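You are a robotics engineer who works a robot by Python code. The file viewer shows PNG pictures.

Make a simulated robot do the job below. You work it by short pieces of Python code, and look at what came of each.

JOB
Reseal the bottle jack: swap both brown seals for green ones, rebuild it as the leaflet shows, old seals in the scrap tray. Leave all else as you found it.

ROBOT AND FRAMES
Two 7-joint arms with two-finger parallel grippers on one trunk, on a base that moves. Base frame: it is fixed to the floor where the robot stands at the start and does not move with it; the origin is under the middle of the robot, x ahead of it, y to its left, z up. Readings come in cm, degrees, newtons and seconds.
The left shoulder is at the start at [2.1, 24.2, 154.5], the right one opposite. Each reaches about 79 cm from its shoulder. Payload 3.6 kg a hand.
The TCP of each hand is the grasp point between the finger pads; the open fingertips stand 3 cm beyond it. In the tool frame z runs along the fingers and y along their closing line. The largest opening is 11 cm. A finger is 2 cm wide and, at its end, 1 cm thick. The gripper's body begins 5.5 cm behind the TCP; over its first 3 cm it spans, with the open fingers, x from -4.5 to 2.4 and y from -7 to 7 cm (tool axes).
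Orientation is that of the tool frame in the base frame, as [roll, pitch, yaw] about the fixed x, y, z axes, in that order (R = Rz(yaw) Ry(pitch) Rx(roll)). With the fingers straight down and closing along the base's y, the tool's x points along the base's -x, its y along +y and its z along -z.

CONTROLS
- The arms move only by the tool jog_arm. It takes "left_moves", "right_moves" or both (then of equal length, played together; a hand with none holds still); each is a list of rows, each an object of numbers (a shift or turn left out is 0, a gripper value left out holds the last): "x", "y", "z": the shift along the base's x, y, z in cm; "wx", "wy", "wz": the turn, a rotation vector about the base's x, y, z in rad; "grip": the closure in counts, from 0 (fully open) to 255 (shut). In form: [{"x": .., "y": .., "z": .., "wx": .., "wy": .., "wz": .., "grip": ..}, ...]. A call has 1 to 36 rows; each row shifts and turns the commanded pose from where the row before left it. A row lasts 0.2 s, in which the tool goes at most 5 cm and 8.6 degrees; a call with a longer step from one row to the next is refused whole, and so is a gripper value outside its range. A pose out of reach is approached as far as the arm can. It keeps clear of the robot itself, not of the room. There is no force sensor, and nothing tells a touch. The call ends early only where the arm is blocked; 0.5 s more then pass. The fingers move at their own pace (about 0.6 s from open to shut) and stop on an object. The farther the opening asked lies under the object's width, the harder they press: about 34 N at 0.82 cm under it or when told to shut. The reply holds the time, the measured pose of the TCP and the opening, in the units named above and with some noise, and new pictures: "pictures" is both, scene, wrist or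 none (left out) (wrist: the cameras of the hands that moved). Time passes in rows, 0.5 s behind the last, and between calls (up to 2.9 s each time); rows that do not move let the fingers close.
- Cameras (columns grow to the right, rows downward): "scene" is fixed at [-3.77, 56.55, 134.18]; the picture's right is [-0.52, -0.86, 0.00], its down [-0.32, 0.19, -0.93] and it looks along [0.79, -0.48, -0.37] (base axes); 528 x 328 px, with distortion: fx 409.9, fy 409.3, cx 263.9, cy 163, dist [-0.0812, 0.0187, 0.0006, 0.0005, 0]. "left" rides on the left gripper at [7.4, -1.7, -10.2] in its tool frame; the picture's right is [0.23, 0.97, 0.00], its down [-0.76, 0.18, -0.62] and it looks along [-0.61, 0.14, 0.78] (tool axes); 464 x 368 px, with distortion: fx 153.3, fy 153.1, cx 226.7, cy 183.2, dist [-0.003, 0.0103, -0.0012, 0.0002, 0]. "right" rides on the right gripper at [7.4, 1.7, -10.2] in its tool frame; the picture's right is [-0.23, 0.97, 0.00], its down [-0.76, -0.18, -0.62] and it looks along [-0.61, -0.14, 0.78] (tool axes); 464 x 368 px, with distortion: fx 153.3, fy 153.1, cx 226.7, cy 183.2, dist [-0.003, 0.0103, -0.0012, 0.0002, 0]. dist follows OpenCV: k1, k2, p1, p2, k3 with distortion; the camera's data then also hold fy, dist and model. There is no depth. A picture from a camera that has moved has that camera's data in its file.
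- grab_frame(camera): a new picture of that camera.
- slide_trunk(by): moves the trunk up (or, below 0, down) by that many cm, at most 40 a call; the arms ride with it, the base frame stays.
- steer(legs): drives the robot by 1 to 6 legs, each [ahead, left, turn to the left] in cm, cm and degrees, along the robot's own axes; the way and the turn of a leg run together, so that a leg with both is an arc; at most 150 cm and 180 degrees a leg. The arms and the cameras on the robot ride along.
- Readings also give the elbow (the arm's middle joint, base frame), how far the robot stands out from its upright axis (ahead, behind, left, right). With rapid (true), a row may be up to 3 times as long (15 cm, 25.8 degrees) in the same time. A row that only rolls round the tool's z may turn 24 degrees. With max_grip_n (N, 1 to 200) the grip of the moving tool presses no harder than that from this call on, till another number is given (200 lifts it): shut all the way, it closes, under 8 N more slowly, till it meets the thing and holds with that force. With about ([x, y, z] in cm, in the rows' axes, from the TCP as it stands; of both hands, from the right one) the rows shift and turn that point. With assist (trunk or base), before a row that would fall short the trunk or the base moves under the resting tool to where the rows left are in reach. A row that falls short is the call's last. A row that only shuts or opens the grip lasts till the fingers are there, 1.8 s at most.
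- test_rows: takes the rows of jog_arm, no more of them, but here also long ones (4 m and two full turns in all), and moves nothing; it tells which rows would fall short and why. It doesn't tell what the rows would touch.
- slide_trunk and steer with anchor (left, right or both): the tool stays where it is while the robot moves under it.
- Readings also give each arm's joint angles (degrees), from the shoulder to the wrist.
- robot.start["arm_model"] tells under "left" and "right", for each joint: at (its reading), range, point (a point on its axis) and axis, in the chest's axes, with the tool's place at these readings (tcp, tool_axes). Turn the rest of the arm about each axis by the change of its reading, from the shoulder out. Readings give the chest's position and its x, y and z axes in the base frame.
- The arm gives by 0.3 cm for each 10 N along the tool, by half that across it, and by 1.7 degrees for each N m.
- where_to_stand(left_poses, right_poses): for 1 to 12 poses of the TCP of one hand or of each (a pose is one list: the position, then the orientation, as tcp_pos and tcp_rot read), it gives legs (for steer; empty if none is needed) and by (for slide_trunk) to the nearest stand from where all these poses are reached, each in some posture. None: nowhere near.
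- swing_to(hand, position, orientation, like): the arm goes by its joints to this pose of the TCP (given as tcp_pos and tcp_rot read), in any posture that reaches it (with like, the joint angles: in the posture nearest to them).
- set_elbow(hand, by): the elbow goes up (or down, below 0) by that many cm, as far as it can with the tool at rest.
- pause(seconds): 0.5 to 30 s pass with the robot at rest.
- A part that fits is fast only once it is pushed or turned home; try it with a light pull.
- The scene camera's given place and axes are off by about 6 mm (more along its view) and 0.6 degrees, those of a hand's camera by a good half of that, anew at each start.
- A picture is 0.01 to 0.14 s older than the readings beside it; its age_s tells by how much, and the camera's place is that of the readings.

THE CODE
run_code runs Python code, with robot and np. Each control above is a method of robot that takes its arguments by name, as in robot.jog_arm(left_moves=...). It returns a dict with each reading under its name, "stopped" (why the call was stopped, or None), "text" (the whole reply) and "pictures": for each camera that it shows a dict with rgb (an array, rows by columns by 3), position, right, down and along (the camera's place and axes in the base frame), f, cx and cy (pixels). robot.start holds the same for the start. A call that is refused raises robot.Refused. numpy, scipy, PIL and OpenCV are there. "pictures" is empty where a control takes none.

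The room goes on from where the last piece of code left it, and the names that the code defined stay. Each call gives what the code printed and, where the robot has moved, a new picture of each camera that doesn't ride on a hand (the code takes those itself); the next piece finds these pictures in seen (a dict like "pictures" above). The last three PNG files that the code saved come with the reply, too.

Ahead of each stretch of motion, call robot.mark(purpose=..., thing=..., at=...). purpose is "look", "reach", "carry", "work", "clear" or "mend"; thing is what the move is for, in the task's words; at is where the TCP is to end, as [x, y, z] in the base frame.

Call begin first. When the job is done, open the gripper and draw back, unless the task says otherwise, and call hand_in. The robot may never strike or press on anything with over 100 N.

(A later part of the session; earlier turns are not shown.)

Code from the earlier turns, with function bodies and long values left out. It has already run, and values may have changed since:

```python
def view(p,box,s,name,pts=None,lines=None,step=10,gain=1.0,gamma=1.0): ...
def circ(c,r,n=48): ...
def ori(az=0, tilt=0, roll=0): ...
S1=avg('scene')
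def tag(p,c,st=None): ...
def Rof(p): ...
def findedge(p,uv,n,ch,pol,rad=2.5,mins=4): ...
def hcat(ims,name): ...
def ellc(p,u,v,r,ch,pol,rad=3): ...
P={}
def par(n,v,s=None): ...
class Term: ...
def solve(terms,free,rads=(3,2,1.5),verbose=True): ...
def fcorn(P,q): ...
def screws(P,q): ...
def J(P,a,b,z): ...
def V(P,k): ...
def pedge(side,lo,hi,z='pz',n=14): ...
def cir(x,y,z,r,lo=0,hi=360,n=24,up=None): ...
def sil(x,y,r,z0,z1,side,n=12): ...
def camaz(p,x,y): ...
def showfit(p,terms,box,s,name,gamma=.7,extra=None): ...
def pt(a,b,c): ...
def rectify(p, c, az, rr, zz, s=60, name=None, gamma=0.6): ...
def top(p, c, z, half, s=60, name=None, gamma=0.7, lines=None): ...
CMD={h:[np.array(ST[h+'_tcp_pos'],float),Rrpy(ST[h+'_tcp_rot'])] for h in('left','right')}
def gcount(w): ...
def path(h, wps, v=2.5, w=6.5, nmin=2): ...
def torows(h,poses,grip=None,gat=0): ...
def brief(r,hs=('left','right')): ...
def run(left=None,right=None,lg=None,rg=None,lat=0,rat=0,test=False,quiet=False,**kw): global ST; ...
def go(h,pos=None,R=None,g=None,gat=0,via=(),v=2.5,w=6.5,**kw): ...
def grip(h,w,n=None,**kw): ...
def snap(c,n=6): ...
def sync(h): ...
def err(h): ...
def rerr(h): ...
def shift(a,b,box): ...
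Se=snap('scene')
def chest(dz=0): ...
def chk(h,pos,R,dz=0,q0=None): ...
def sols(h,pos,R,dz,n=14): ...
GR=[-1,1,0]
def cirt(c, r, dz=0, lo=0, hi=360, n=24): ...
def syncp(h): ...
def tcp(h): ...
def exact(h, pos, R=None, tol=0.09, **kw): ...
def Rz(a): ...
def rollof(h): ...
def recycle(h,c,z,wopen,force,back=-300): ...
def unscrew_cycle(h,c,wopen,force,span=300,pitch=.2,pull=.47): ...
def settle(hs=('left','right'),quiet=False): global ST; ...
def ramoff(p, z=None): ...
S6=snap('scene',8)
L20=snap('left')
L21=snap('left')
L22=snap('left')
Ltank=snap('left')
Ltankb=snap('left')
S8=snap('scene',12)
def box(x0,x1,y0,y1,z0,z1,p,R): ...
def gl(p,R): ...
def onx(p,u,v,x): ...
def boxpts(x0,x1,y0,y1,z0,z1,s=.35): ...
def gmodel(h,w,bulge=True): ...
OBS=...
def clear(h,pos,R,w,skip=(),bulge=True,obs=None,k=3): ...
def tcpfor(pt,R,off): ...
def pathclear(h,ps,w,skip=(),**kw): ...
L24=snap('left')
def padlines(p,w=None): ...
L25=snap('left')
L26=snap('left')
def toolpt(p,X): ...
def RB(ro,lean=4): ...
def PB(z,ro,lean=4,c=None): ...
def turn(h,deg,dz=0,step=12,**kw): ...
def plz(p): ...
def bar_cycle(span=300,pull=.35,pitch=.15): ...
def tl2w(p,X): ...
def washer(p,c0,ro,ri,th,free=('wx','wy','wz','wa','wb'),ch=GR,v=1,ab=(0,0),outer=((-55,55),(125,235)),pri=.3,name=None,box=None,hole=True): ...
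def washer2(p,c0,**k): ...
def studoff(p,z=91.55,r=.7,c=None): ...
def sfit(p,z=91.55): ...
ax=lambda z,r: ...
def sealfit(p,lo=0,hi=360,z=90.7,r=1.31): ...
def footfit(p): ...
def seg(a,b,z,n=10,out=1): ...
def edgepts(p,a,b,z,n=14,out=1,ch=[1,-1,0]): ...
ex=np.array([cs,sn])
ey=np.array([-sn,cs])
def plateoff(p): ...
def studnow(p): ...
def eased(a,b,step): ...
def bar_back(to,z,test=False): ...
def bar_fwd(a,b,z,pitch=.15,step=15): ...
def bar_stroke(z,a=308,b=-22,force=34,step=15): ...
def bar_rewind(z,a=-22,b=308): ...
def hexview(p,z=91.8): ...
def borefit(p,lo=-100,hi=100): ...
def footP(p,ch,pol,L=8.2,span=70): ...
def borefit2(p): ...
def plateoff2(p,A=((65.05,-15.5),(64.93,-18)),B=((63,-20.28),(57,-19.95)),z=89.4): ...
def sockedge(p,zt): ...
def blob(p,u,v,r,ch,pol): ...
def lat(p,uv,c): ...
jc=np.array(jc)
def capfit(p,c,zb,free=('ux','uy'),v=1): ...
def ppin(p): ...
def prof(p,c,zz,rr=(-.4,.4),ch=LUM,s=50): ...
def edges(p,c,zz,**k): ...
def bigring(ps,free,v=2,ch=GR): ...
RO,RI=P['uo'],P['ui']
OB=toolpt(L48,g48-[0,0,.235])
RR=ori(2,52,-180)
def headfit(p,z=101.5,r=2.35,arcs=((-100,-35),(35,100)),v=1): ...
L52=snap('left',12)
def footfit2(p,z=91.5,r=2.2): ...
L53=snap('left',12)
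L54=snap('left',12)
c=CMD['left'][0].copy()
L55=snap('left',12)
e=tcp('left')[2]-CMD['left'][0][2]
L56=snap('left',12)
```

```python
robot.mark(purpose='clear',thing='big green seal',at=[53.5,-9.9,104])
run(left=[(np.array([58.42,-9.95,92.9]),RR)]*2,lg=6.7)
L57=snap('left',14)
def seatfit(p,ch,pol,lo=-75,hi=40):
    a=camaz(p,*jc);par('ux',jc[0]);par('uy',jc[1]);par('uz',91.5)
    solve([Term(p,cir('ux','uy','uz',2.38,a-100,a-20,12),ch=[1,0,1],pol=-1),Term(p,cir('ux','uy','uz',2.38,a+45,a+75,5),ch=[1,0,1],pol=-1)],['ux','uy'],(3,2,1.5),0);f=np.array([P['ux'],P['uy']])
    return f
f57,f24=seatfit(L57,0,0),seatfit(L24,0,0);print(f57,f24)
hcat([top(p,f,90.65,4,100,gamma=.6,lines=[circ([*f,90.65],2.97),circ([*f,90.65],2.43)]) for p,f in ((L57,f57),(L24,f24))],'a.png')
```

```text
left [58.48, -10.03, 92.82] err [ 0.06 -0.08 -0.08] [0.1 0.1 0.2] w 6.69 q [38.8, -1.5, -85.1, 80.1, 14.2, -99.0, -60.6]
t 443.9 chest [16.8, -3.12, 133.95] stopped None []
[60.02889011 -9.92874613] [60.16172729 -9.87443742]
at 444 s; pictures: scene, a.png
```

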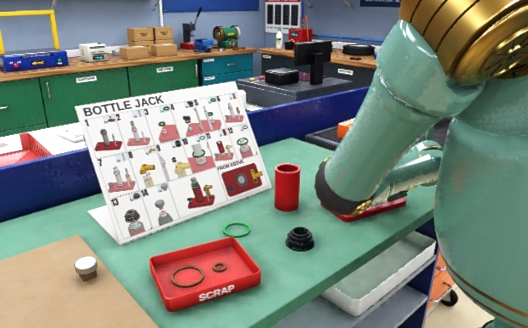

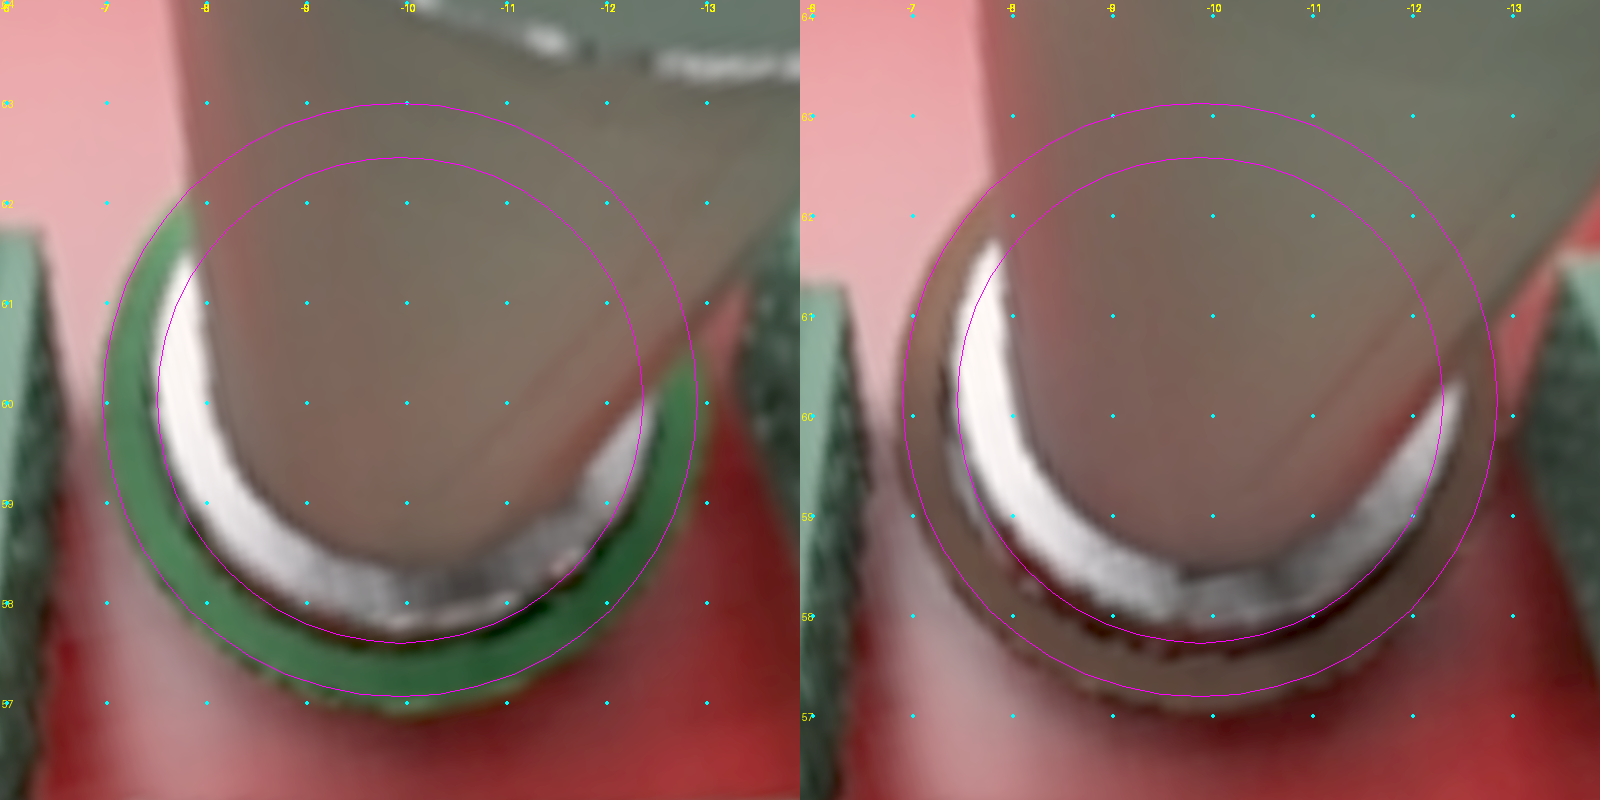

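```python
RT=ori(0,0,-93)
ps=path('left',[([58.4,-9.95,101],RR),([58.4,-9.7,109.6],RR),([62,-2,110.5],ori(2,30,-150)),([69.05,5.9,103.0],RT)],v=3.2,w=7)
print(len(ps),pathclear('left',ps[:8],6.7),pathclear('left',ps[8:],7.8))
t=run(left=ps+[(np.array([69.05,5.9,98.1]),RT)],test=True)
for n in ('L20','L21','L22','Ltank','Ltankb'):p=globals()[n];print(n,p['tp'],np.degrees(np.arctan2(-p['tR'][1,0],-p['tR'][0,0])).round(1))
if 'every row' in t:
    robot.mark(purpose='reach',thing='red tank',at=[69.05,5.9,98.1])
    run(left=ps,lg=7.8,lat=9);settle(('left',))
    L58=snap('left',10);S33=snap('scene',24)
    view(L58,(150,90,310,230),6,'a.png',gamma=.7,lines=[circ([69.05,5.9,98.2],3.0),circ([69.05,5.9,98.2],2.45)])
    hcat([rectify(p,jc,camaz(S1,*jc),(-4.5,4.5),(87.5,94),80,gamma=.8) for p in (S33,S8)],'b.png')
```

```text
23 [((0.51, 'fing', 'wing1'), 0), ((0.91, 'fing', 'head'), 3), ((0.96, 'fing', 'head'), 4)] [((1.99, 'fing', 'tank'), 14), ((2.02, 'fing', 'ram'), 0), ((2.38, 'fing', 'tank'), 13)]
24 rows: every row is in reach
L20 [ 59.78 -10.04 101.07] -93.2
L21 [ 59.81 -10.06 101.82] -93.2
L22 [ 60.02 -10.1  118.24] -93.2
Ltank [69.13  5.9  98.13] -93.2
Ltankb [ 69.01   5.89 103.38] -93.2
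left [69.15, 5.86, 103.0] err [ 0.1  -0.04  0.  ] [0.  0.2 0.1] w 7.79 q [47.2, -15.1, -6.7, 64.6, 50.7, -144.0, -22.7]
t 448.9 chest [16.85, -3.11, 134.0] stopped None []
left [69.1, 5.84, 102.98] err [ 0.05 -0.06 -0.02] [0.1 0.1 0. ] w 7.79 q [47.0, -15.1, -6.8, 64.9, 50.7, -144.0, -22.8]
t 449.4 chest [16.84, -3.12, 134.0] stopped None []
at 449 s; pictures: scene, a.png, b.png
```

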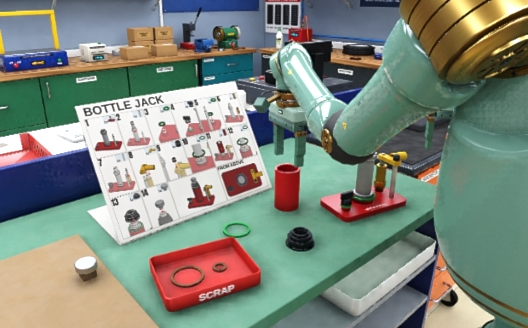

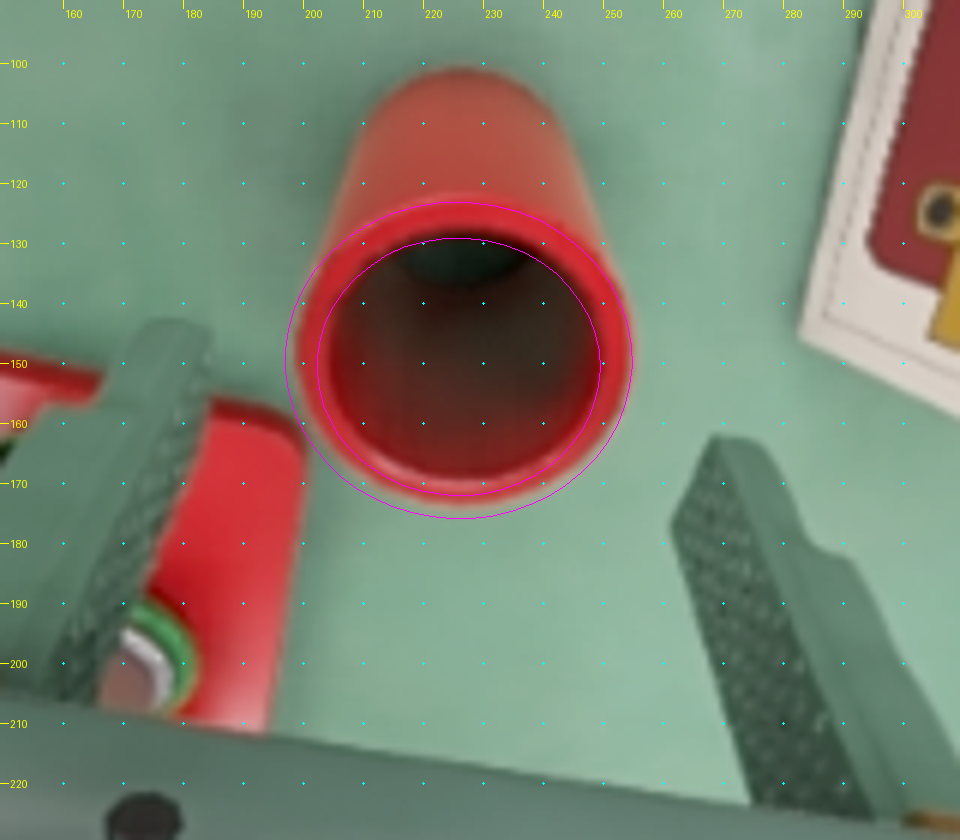

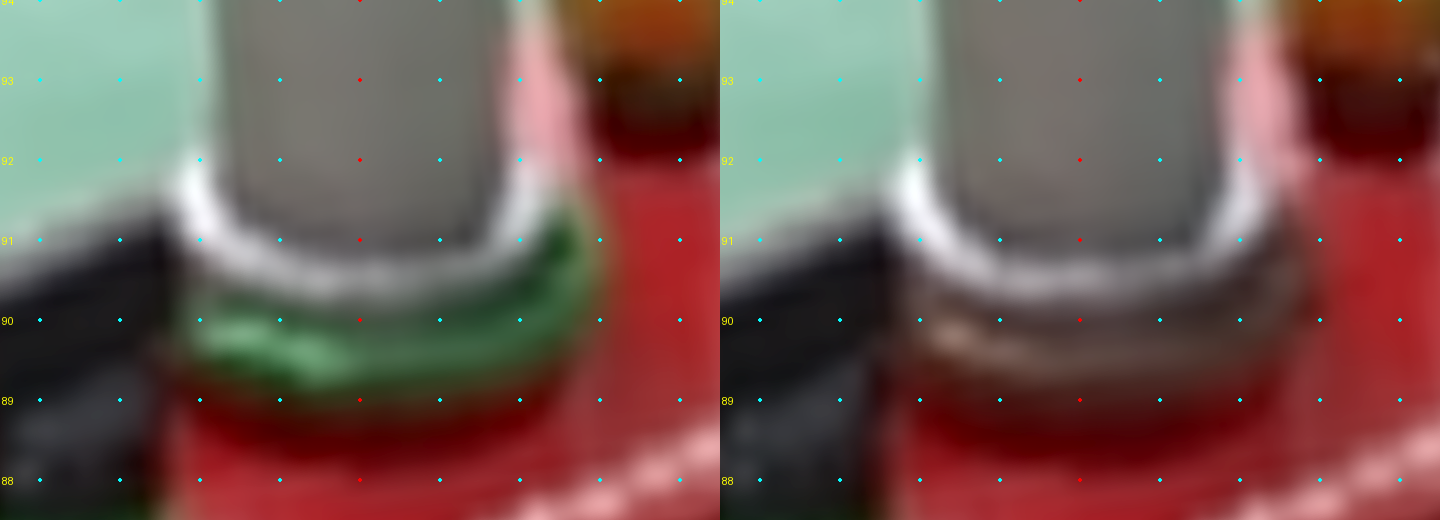

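```python
RG_=[1,-1,0]
def tankfit(p,c,z,free=('ux','uy'),v=1,L=10.23,ro=3.02):
    par('ux',c[0]);par('uy',c[1]);par('uz',z);par('ur',ro);a=camaz(p,*c)
    fb=lambda P,q:cir('ux','uy',P['uz']-L,'ur',a-70,a+70,14)(P,q)
    T=[Term(p,cir('ux','uy','uz','ur',a+85,a+275,20),ch=RG_,pol=-1,name='top'),Term(p,fb,ch=RG_,pol=-1,name='bot')]
    solve(T,list(free),(4,3,2,1.5),v);return np.array([P['ux'],P['uy'],P['uz']])
tk=tankfit(L58,[69.1,6.0],98.1,('ux','uy','uz','ur'),2)
tk=tankfit(L58,[69.1,6.0],98.1,('ux','uy','uz'),2)
view(L58,(180,90,280,190),9,'a.png',gamma=.7,lines=[circ(tk,3.02),circ(tk,2.45),circ(tk-[0,0,10.23],3.02)])
tankfit(Ltankb,[69.1,6.0],98.1,('ux','uy','uz'),2)
hcat([view(p,(170,95,290,215),4,None,gamma=.7) for p in (L20,L21,L22,Ltank)],'b.png')
```

```text
ux=69.18(0.03), uy=5.68(0.17), uz=97.31(0.38), ur=3.07(0.09)
top:20/0.02/0.10; bot:14/-0.04/0.09
ux=69.16(0.01), uy=5.77(0.02), uz=97.52(0.04)
top:20/0.01/0.08; bot:14/-0.04/0.13
ux=69.10(0.01), uy=5.88(0.02), uz=97.50(0.04)
top:20/0.01/0.07; bot:14/-0.03/0.08
at 449 s; pictures: a.png, b.png
```

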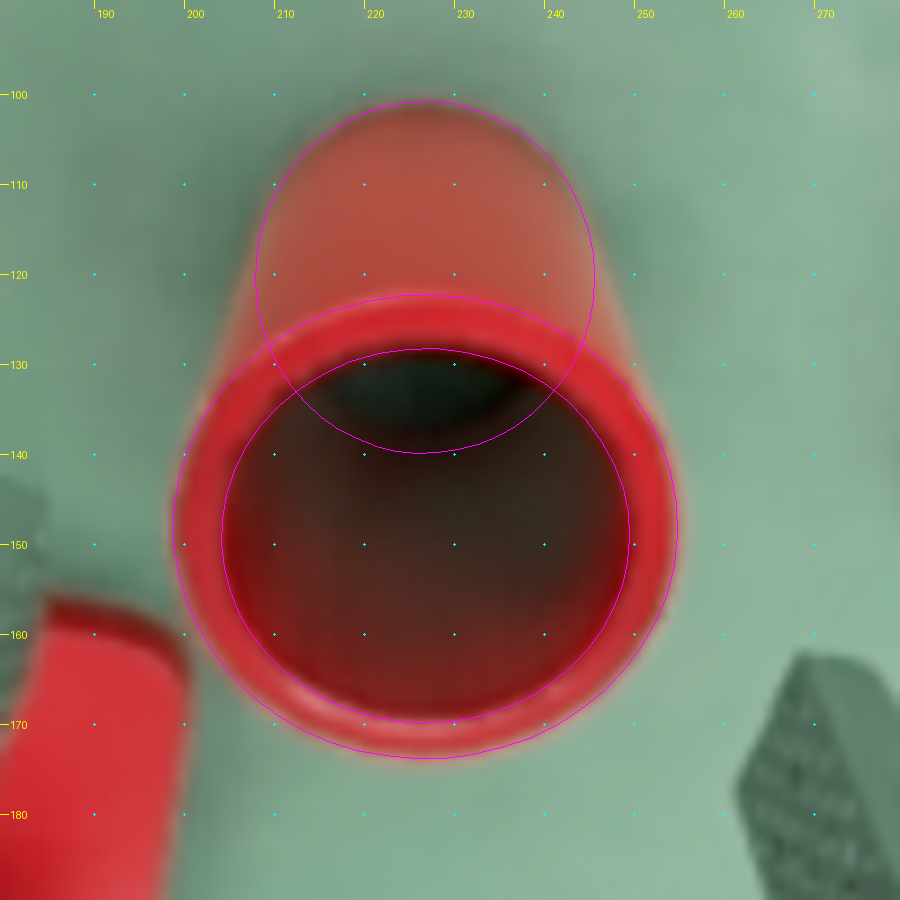

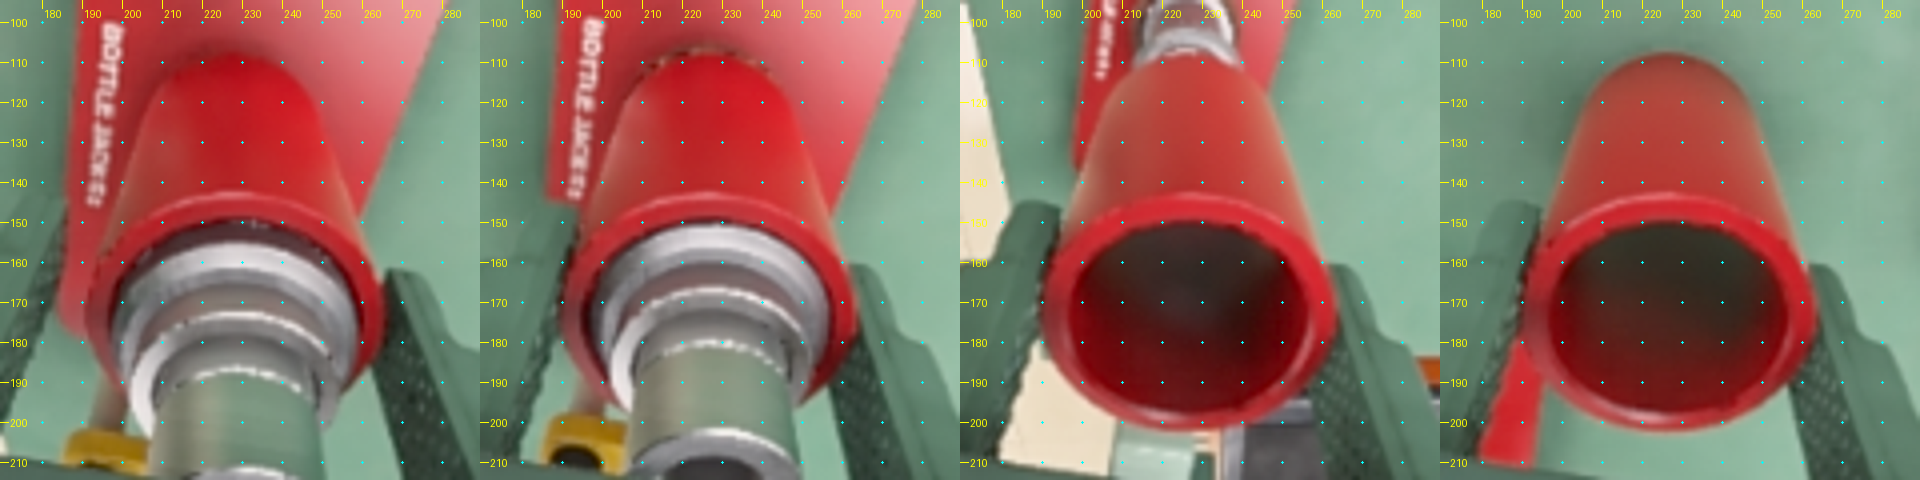

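```python
go('left',[69.1,5.88,98.15],RT,v=1.8)
grip('left',0,25)
L59=snap('left',10)
def tankfit2(p,c,z,L,free,v=2,ro=3.02):
    par('ux',c[0]);par('uy',c[1]);par('uz',z);par('ur',ro);par('uL',L);par('vx',c[0]);par('vy',c[1]);a=camaz(p,*c)
    fb=lambda P,q:cir('vx','vy',P['uz']-P['uL'],'ur',a-72,a+72,16)(P,q)
    T=[Term(p,cir('ux','uy','uz','ur',a+115,a+245,16),ch=RG_,pol=-1,name='top'),Term(p,cir('ux','uy','uz',2.45,a-60,a+60,12),ch=[1,0,0],pol=1,name='in'),Term(p,fb,ch=RG_,pol=-1,name='bot')]
    solve(T,list(free),(4,3,2,1.5),v);return toolpt(p,[P['ux'],P['uy'],P['uz']]).round(2),toolpt(p,[P['vx'],P['vy'],P['uz']-P['uL']]).round(2)
for p in (L59,Ltank): print(tankfit2(p,p['tp'][:2],97.6,9.7,('ux','uy','uz','vx','vy')))
hcat([view(p,(170,95,290,215),6,None,gamma=.7) for p in (L59,Ltank)],'b.png')
```

```text
left [69.11, 6.0, 97.94] err [ 0.01  0.12 -0.21] [0.1 0.1 0. ] w 7.79 q [45.4, -11.0, -13.2, 59.0, 47.6, -129.3, -29.1]
t 450.7 chest [16.83, -3.12, 134.0] stopped None []
left [69.14, 6.01, 97.95] err [ 0.04  0.13 -0.2 ] [ 0.2  0.1 -0.2] w 5.96 q [45.7, -11.1, -13.2, 58.5, 47.5, -129.2, -29.1]
t 452.1 chest [16.8, -3.1, 134.0] stopped None []
ux=69.13(0.01), uy=6.05(0.02), uz=97.64(0.03), vx=69.12(0.02), vy=6.01(0.02)
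top:15/-0.01/0.19; in:12/-0.02/0.20; bot:16/0.04/0.14
(array([ 0.04, -0.01,  0.31]), array([-0.03,  0.  , 10.01]))
ux=69.12(0.01), uy=6.03(0.02), uz=97.72(0.03), vx=69.10(0.02), vy=6.01(0.02)
top:15/0.00/0.18; in:12/-0.04/0.24; bot:16/0.04/0.13
(array([ 0.13, -0.02,  0.41]), array([ 0.16, -0.02, 10.11]))
at 452 s; pictures: scene, b.png
```

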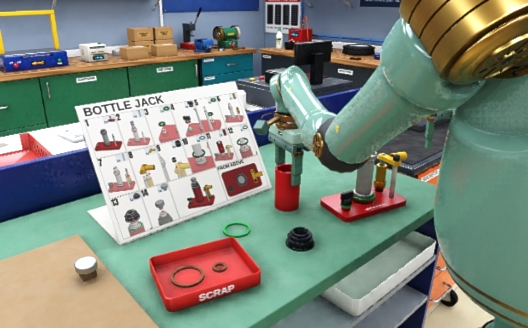

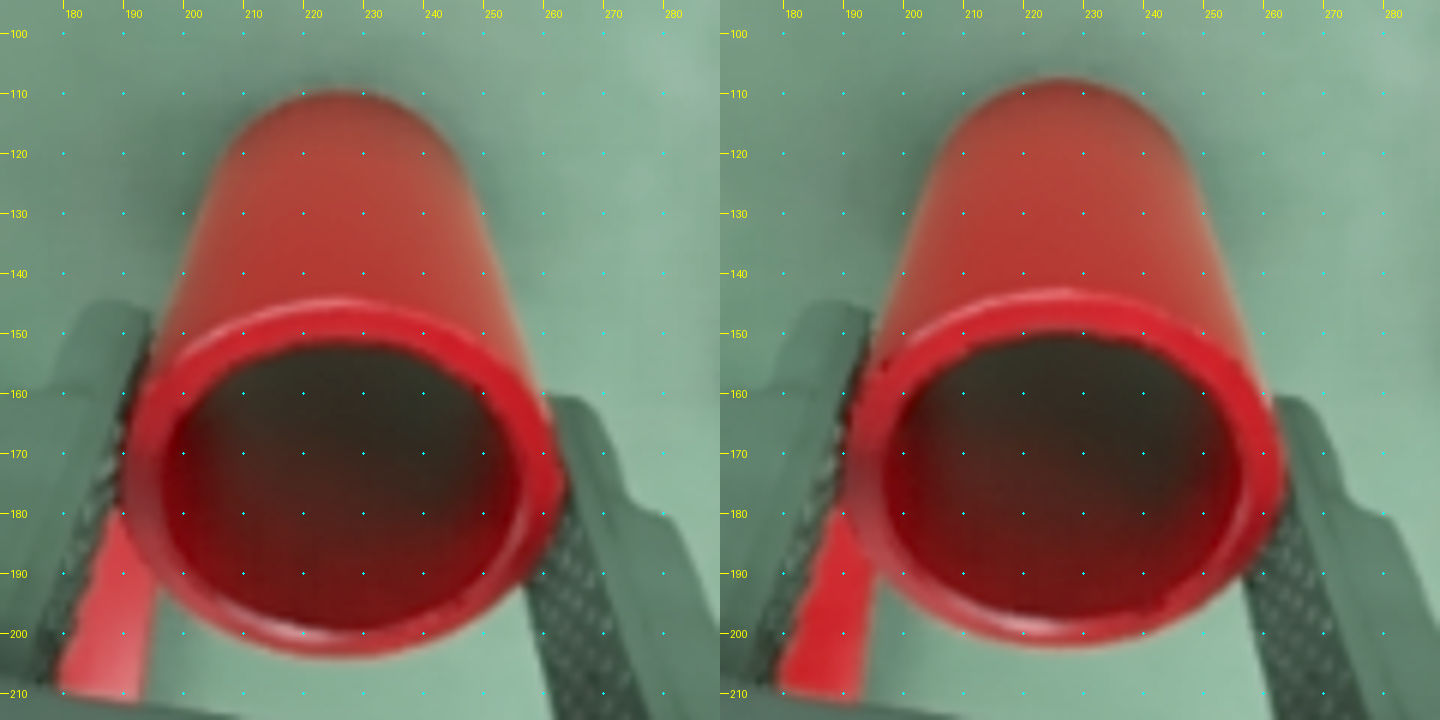

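```python
OBS.pop('tank',None)
robot.mark(purpose='carry',thing='red tank',at=[59.85,-9.9,100.9])
ps=path('left',[([68.8,5.3,108],RT),([65,-1.5,117.0],RT),([59.85,-9.85,117.2],RT)],v=3.2)
t=run(left=ps+[(np.array([59.85,-9.85,z]),RT) for z in (112,107,102,100.5)],test=True)
if 'every row' in t:
    run(left=ps);settle(('left',))
    L60=snap('left',12);S34=snap('scene',24)
    view(L60,(150,50,310,200),6,'a.png',gamma=.7,lines=[circ([*jc,91.5],2.38),circ([*jc,101.5],2.35),circ([*jc,90.65],2.97)])
    view(L20,(150,50,310,200),6,'b.png',gamma=.7,lines=[circ([*jc,90.65],2.97)])
```

```text
16 rows: every row is in reach
left [59.85, -10.01, 117.06] err [ 0.   -0.16 -0.14] [ 0.2  0.1 -0.2] w 5.96 q [87.4, -2.8, -78.6, 73.4, 125.1, -124.2, 25.4]
t 456.3 chest [16.83, -3.02, 134.18] stopped None []
left [59.86, -10.01, 117.06] err [ 0.01 -0.16 -0.14] [ 0.2  0.1 -0.2] w 5.96 q [87.4, -2.8, -78.6, 73.4, 125.1, -124.2, 25.4]
t 456.8 chest [16.83, -3.04, 134.18] stopped None []
at 457 s; pictures: scene, a.png, b.png
```

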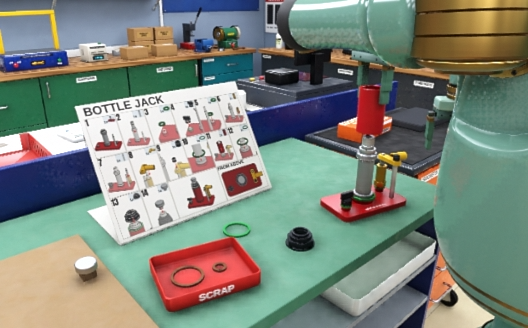

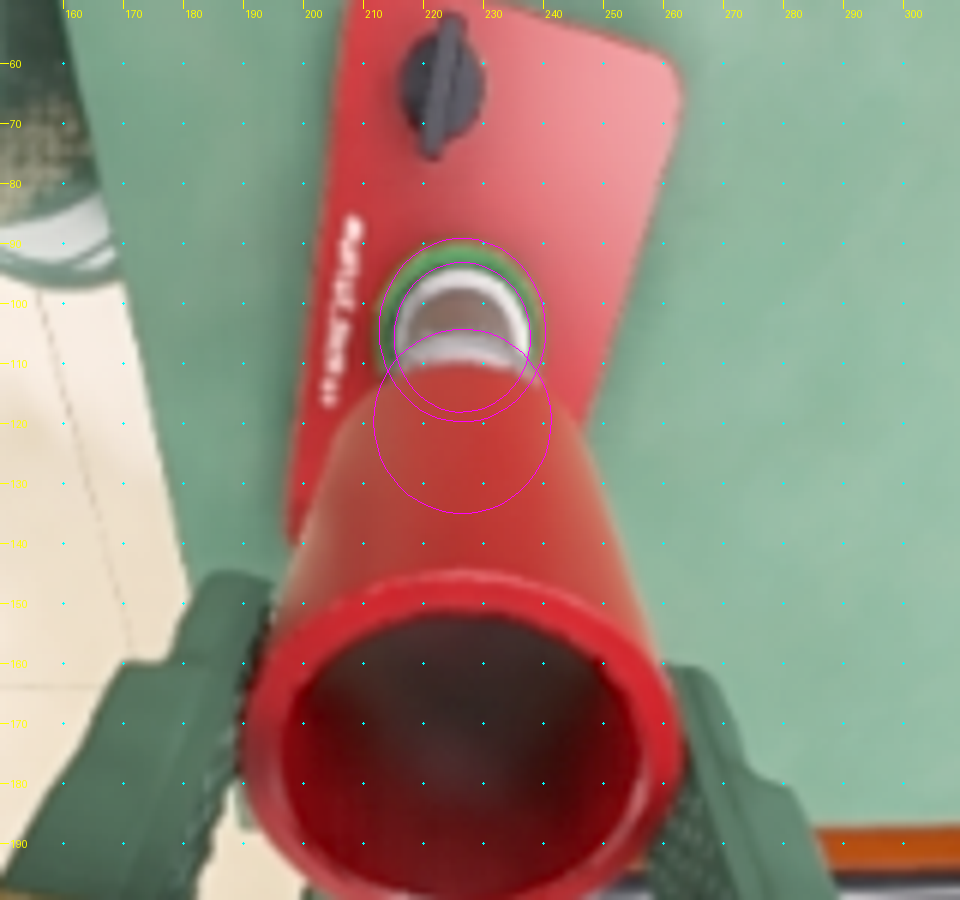

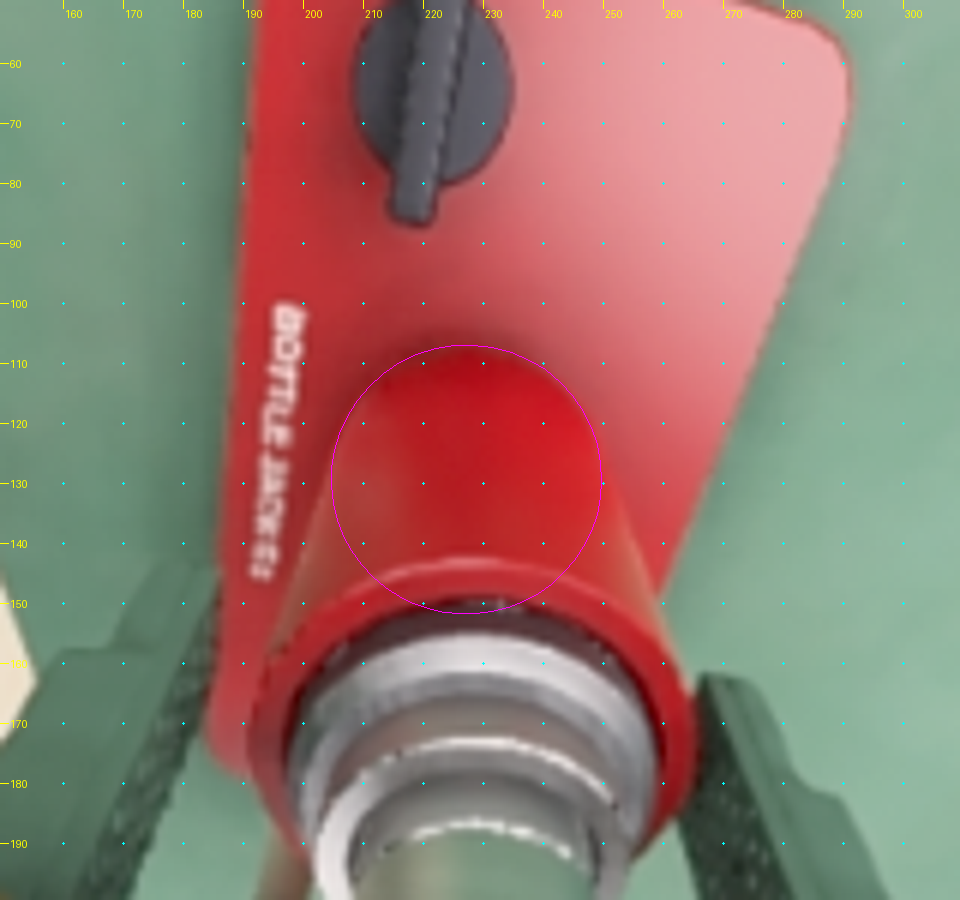

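```python
def footL(p,span=70,v=0):
    par('ux',jc[0]);par('uy',jc[1]-.1);par('uz',91.5);par('uz2',90.65);a=camaz(p,*jc)
    solve([Term(p,cir('ux','uy','uz',2.38,a-span,a+span,16),ch=[1,0,1],pol=-1)],['ux','uy'],(3,2,1.5),v);f=np.array([P['ux'],P['uy']])
    solve([Term(p,cir('ux','uy','uz2',2.97,a-span,a+span,16),ch=GR,pol=-1)],['ux','uy'],(3,2,1.5),v);g=np.array([P['ux'],P['uy']])
    return f,g
def tankbot(p):
    b=tl2w(p,[0,0,10.0]);par('vx',b[0]);par('vy',b[1]);par('vz',b[2]);a=camaz(p,*b[:2])
    solve([Term(p,cir('vx','vy','vz',3.02,a-40,a+40,12),ch=RG_,pol=-1)],['vx','vy'],(3,2,1.5),0);return np.array([P['vx'],P['vy'],P['vz']])
TB=np.array([-.03,0,10.0])
f,g=footL(L60);print(f,g,tl2w(L60,TB),tankbot(L60))
hcat([rectify(S34,jc,camaz(S1,*jc),(-4.5,4.5),(99,118),40,gamma=.8)],'b.png')
d=(f+g)/2-tl2w(L60,TB)[:2];print(d)
c=CMD['left'][0]+np.r_[d,0]
go('left',[c[0],c[1],112.4],RT,v=1.3);settle(('left',))
L61=snap('left',12);S35=snap('scene',24)
f,g=footL(L61,60);print(f,g,tl2w(L61,TB))
view(L61,(190,75,265,135),12,'a.png',gamma=.7,lines=[circ([*f,91.5],2.38),circ(tl2w(L61,TB),3.02)])
hcat([rectify(S35,jc,camaz(S1,*jc),(-4.5,4.5),(96,113),50,gamma=.8)],'c.png')
```

```text
[ 59.8626094  -10.03336238] [59.7754971  -9.97903092] [ 59.84284783 -10.00412674 107.05997143] [ 59.77648747 -10.01174341 107.06007615]
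[-0.02379457 -0.00206991]
left [59.69, -9.85, 112.46] err [-0.14  0.    0.06] [ 0.2  0.1 -0.2] w 5.96 q [81.6, -2.2, -79.8, 74.2, 117.6, -120.2, 22.6]
t 459.0 chest [16.82, -3.03, 134.18] stopped None []
left [59.69, -9.86, 112.46] err [-0.14 -0.01  0.06] [ 0.2  0.1 -0.2] w 5.96 q [81.6, -2.3, -79.8, 74.1, 117.6, -120.2, 22.6]
t 459.5 chest [16.82, -3.04, 134.18] stopped None []
[ 59.83820982 -10.0350731 ] [ 59.75267739 -10.01155089] [ 59.67284783  -9.85412674 102.45997143]
at 459 s; pictures: scene, b.png, a.png, c.png
```

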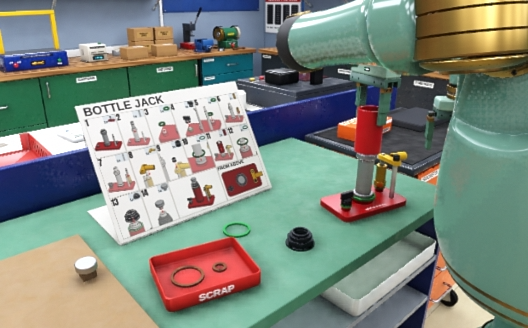

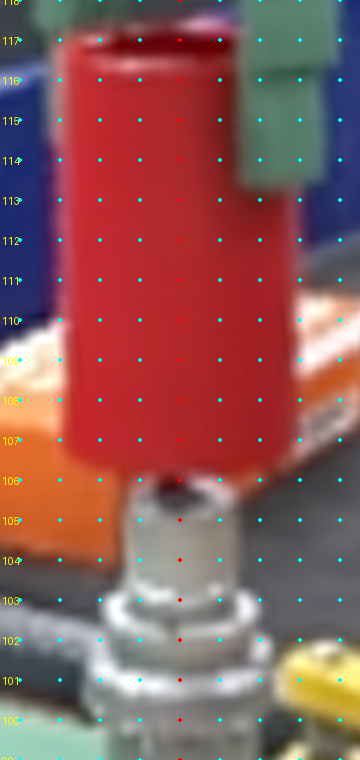

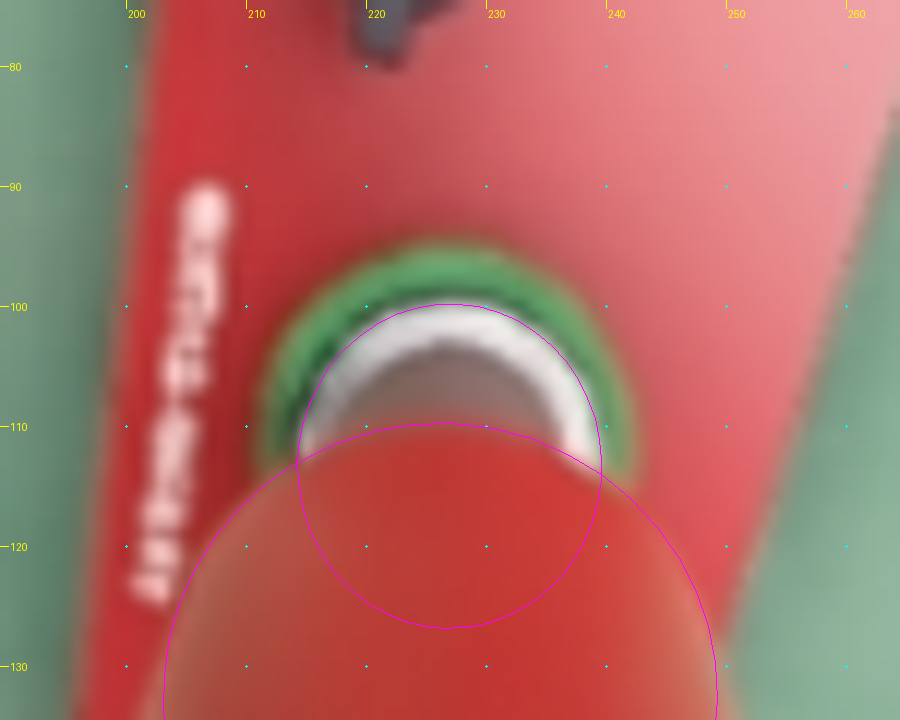

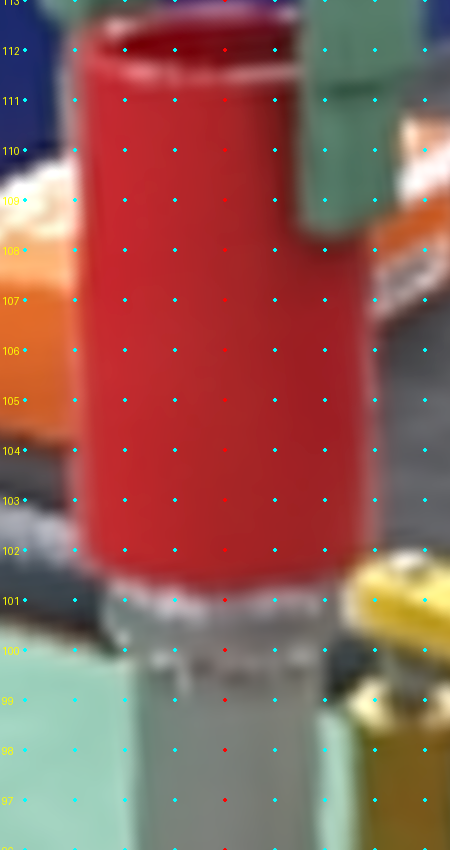

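```python
robot.mark(purpose='work',thing='red tank',at=[59.85,-9.98,100.8])
c=CMD['left'][0]+[.17,-.13,0]
go('left',[c[0],c[1],110.9],RT,via=[([c[0],c[1],112.0],RT)],v=.35)
L62=snap('left',12)
f,g=footL(L62,55);print(f,g,tl2w(L62,TB),tankbot(L62))
view(L62,(190,75,265,135),12,'a.png',gamma=.7,lines=[circ([*f,91.5],2.38),circ(tl2w(L62,TB),3.02)])
```

```text
left [59.98, -10.03, 110.94] err [-0.02 -0.05  0.04] [ 0.3  0.1 -0.2] w 5.96 q [79.9, -3.0, -79.9, 72.4, 115.0, -118.9, 20.7]
t 461.1 chest [16.8, -3.01, 134.18] stopped None []
[59.91293471 -9.98269159] [59.83463706 -9.95849578] [ 59.9638221  -10.00670063 100.93999523] [ 59.93637652  -9.96397223 100.94015231]
at 461 s; pictures: scene, a.png
```

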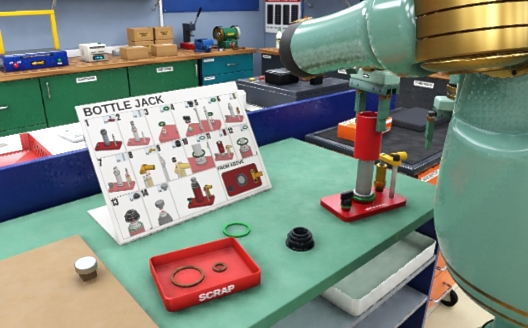

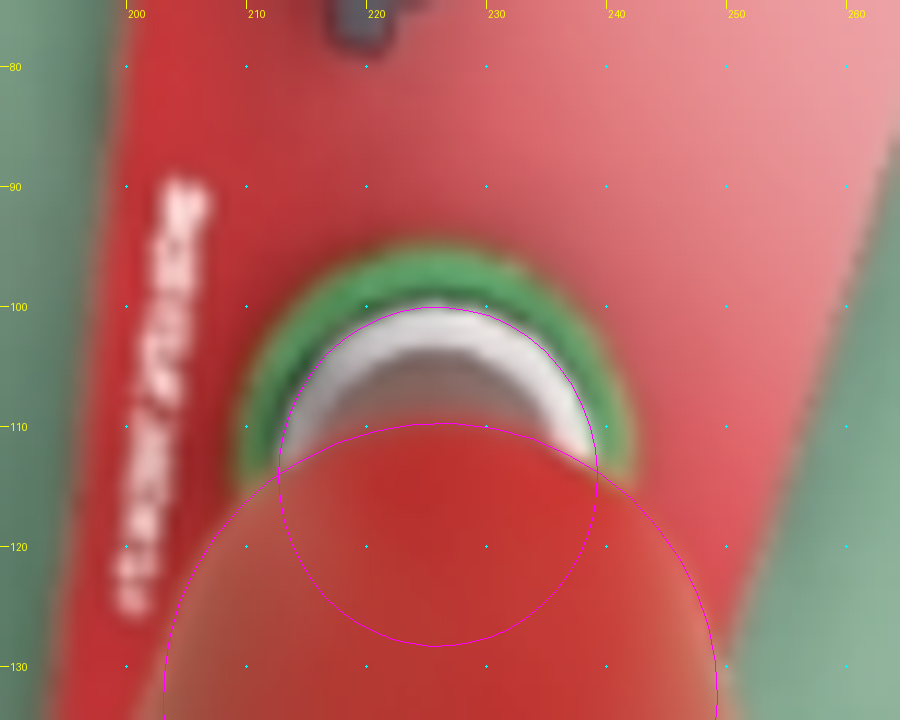

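```python
c=CMD['left'][0]+[-.06,.02,0]
go('left',[c[0],c[1],102.5],RT,v=1.3);settle(('left',))
L63=snap('left',12);S36=snap('scene',24)
def sealL(p,span=40):
    par('ux',jc[0]);par('uy',jc[1]-.1);par('uz2',90.65);a=camaz(p,*jc)
    solve([Term(p,cir('ux','uy','uz2',2.97,a-span,a+span,16),ch=GR,pol=-1)],['ux','uy'],(3,2,1.5),0);return np.array([P['ux'],P['uy']])
def plateL(p):
    A=edgepts(p,[65.75,-3.5],[65.45,-9],89.4,out=-1);B=edgepts(p,[54.75,-3.5],[54.45,-9],89.4,out=1);C=edgepts(p,[61,.2],[64,.05],89.4,out=-1)
    return np.array([(np.median((A[:,:2]-jc)@ex)+np.median((B[:,:2]-jc)@ex))/2,np.median((C[:,:2]-jc)@ey) if len(C) else np.nan,np.median((A[:,:2]-jc)@ex)-np.median((B[:,:2]-jc)@ex)]).round(2)
print(sealL(L62),sealL(L63),tl2w(L63,TB))
for p in (L60,L61,L62,L63,L20): print(plateL(p))
view(L63,(170,40,300,210),5,'a.png',gamma=.7,lines=[circ([*sealL(L63),90.65],2.97),circ(tl2w(L63,TB),3.02)])
hcat([rectify(S36,jc,camaz(S1,*jc),(-4.5,4.5),(88,104),50,gamma=.8)],'c.png')
```

```text
left [59.94, -10.0, 102.65] err [ 0.   -0.04  0.15] [-0.  -0.  -0.1] w 5.96 q [69.6, -3.9, -80.4, 68.1, 100.7, -111.2, 12.9]
t 463.1 chest [16.85, -2.93, 134.0] stopped None []
left [59.94, -10.0, 102.65] err [ 0.   -0.04  0.15] [-0. -0. -0.] w 5.96 q [69.5, -3.9, -80.4, 68.1, 100.7, -111.2, 13.0]
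t 463.6 chest [16.83, -2.93, 134.0] stopped None []
[59.83286638 -9.9617633 ] [59.85941712 -9.89984771] [ 59.93842992 -10.02995889  92.65      ]
[ 0.     nan 11.01]
[-0.02   nan 11.03]
[ 0.06   nan 11.02]
[ 0.05   nan 11.04]
[ 0.04   nan 10.94]
at 464 s; pictures: scene, a.png, c.png
```

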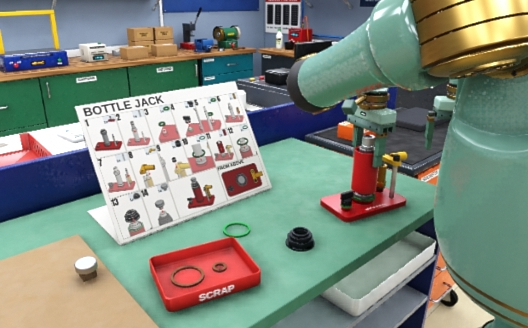

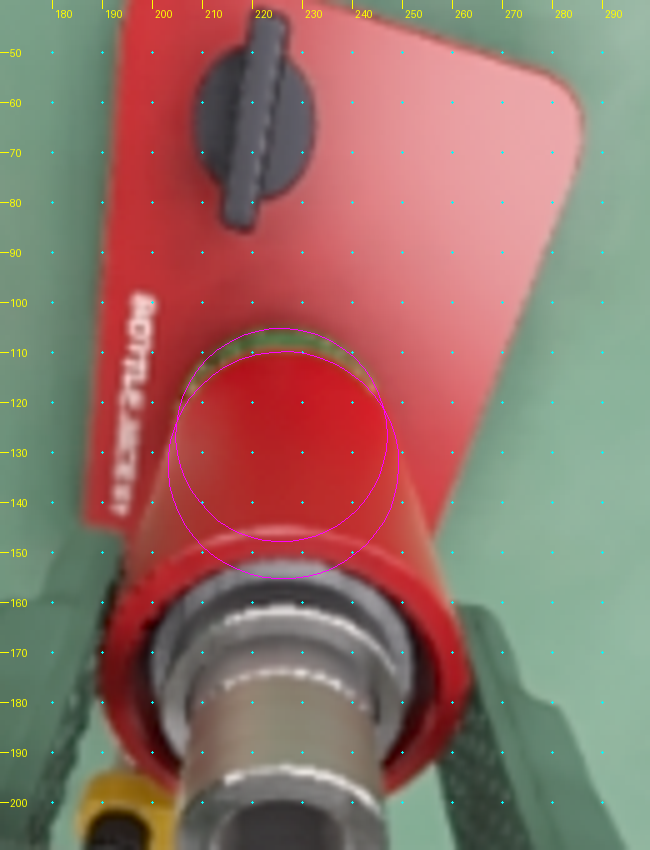

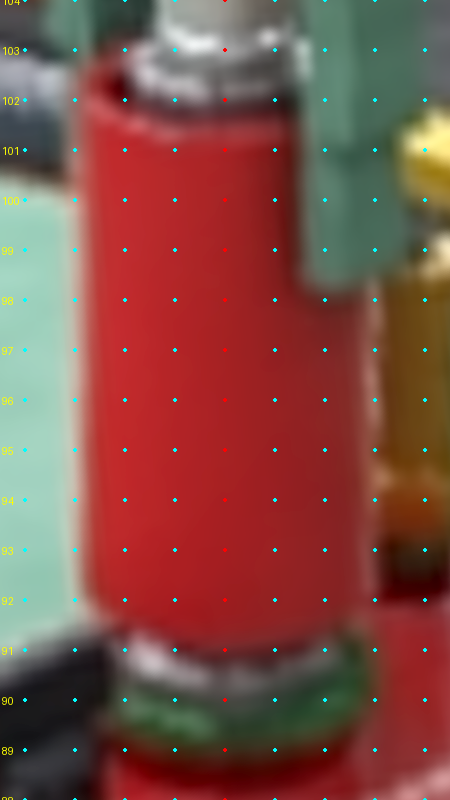

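```python
c=CMD['left'][0]+[0,.07,0]
go('left',[c[0],c[1],100.95],RT,v=.35)
e=tcp('left')[2]-100.95
if e<.25: go('left',[c[0],c[1],100.45],RT,v=.3)
L64=snap('left',12);S37=snap('scene',24)
hcat([view(p,(170,90,290,215),6,None,gamma=.7) for p in (L64,L20)],'a.png')
hcat([rectify(p,jc,camaz(S1,*jc),(-4.5,4.5),(88,104),50,gamma=.8) for p in (S37,S6,Se)],'c.png')
```

```text
left [59.84, -9.95, 101.17] err [-0.1  -0.06  0.22] [-0.2  0.  -0. ] w 5.96 q [68.0, -3.9, -80.7, 67.3, 98.4, -109.2, 11.4]
t 464.9 chest [16.83, -2.94, 134.01] stopped None []
left [59.85, -9.96, 101.16] err [-0.09 -0.07  0.71] [-0.2  0.  -0.1] w 5.96 q [68.0, -4.2, -80.7, 66.6, 98.3, -109.1, 10.9]
t 465.7 chest [16.66, -2.99, 134.15] stopped None []
at 466 s; pictures: scene, a.png, c.png
```

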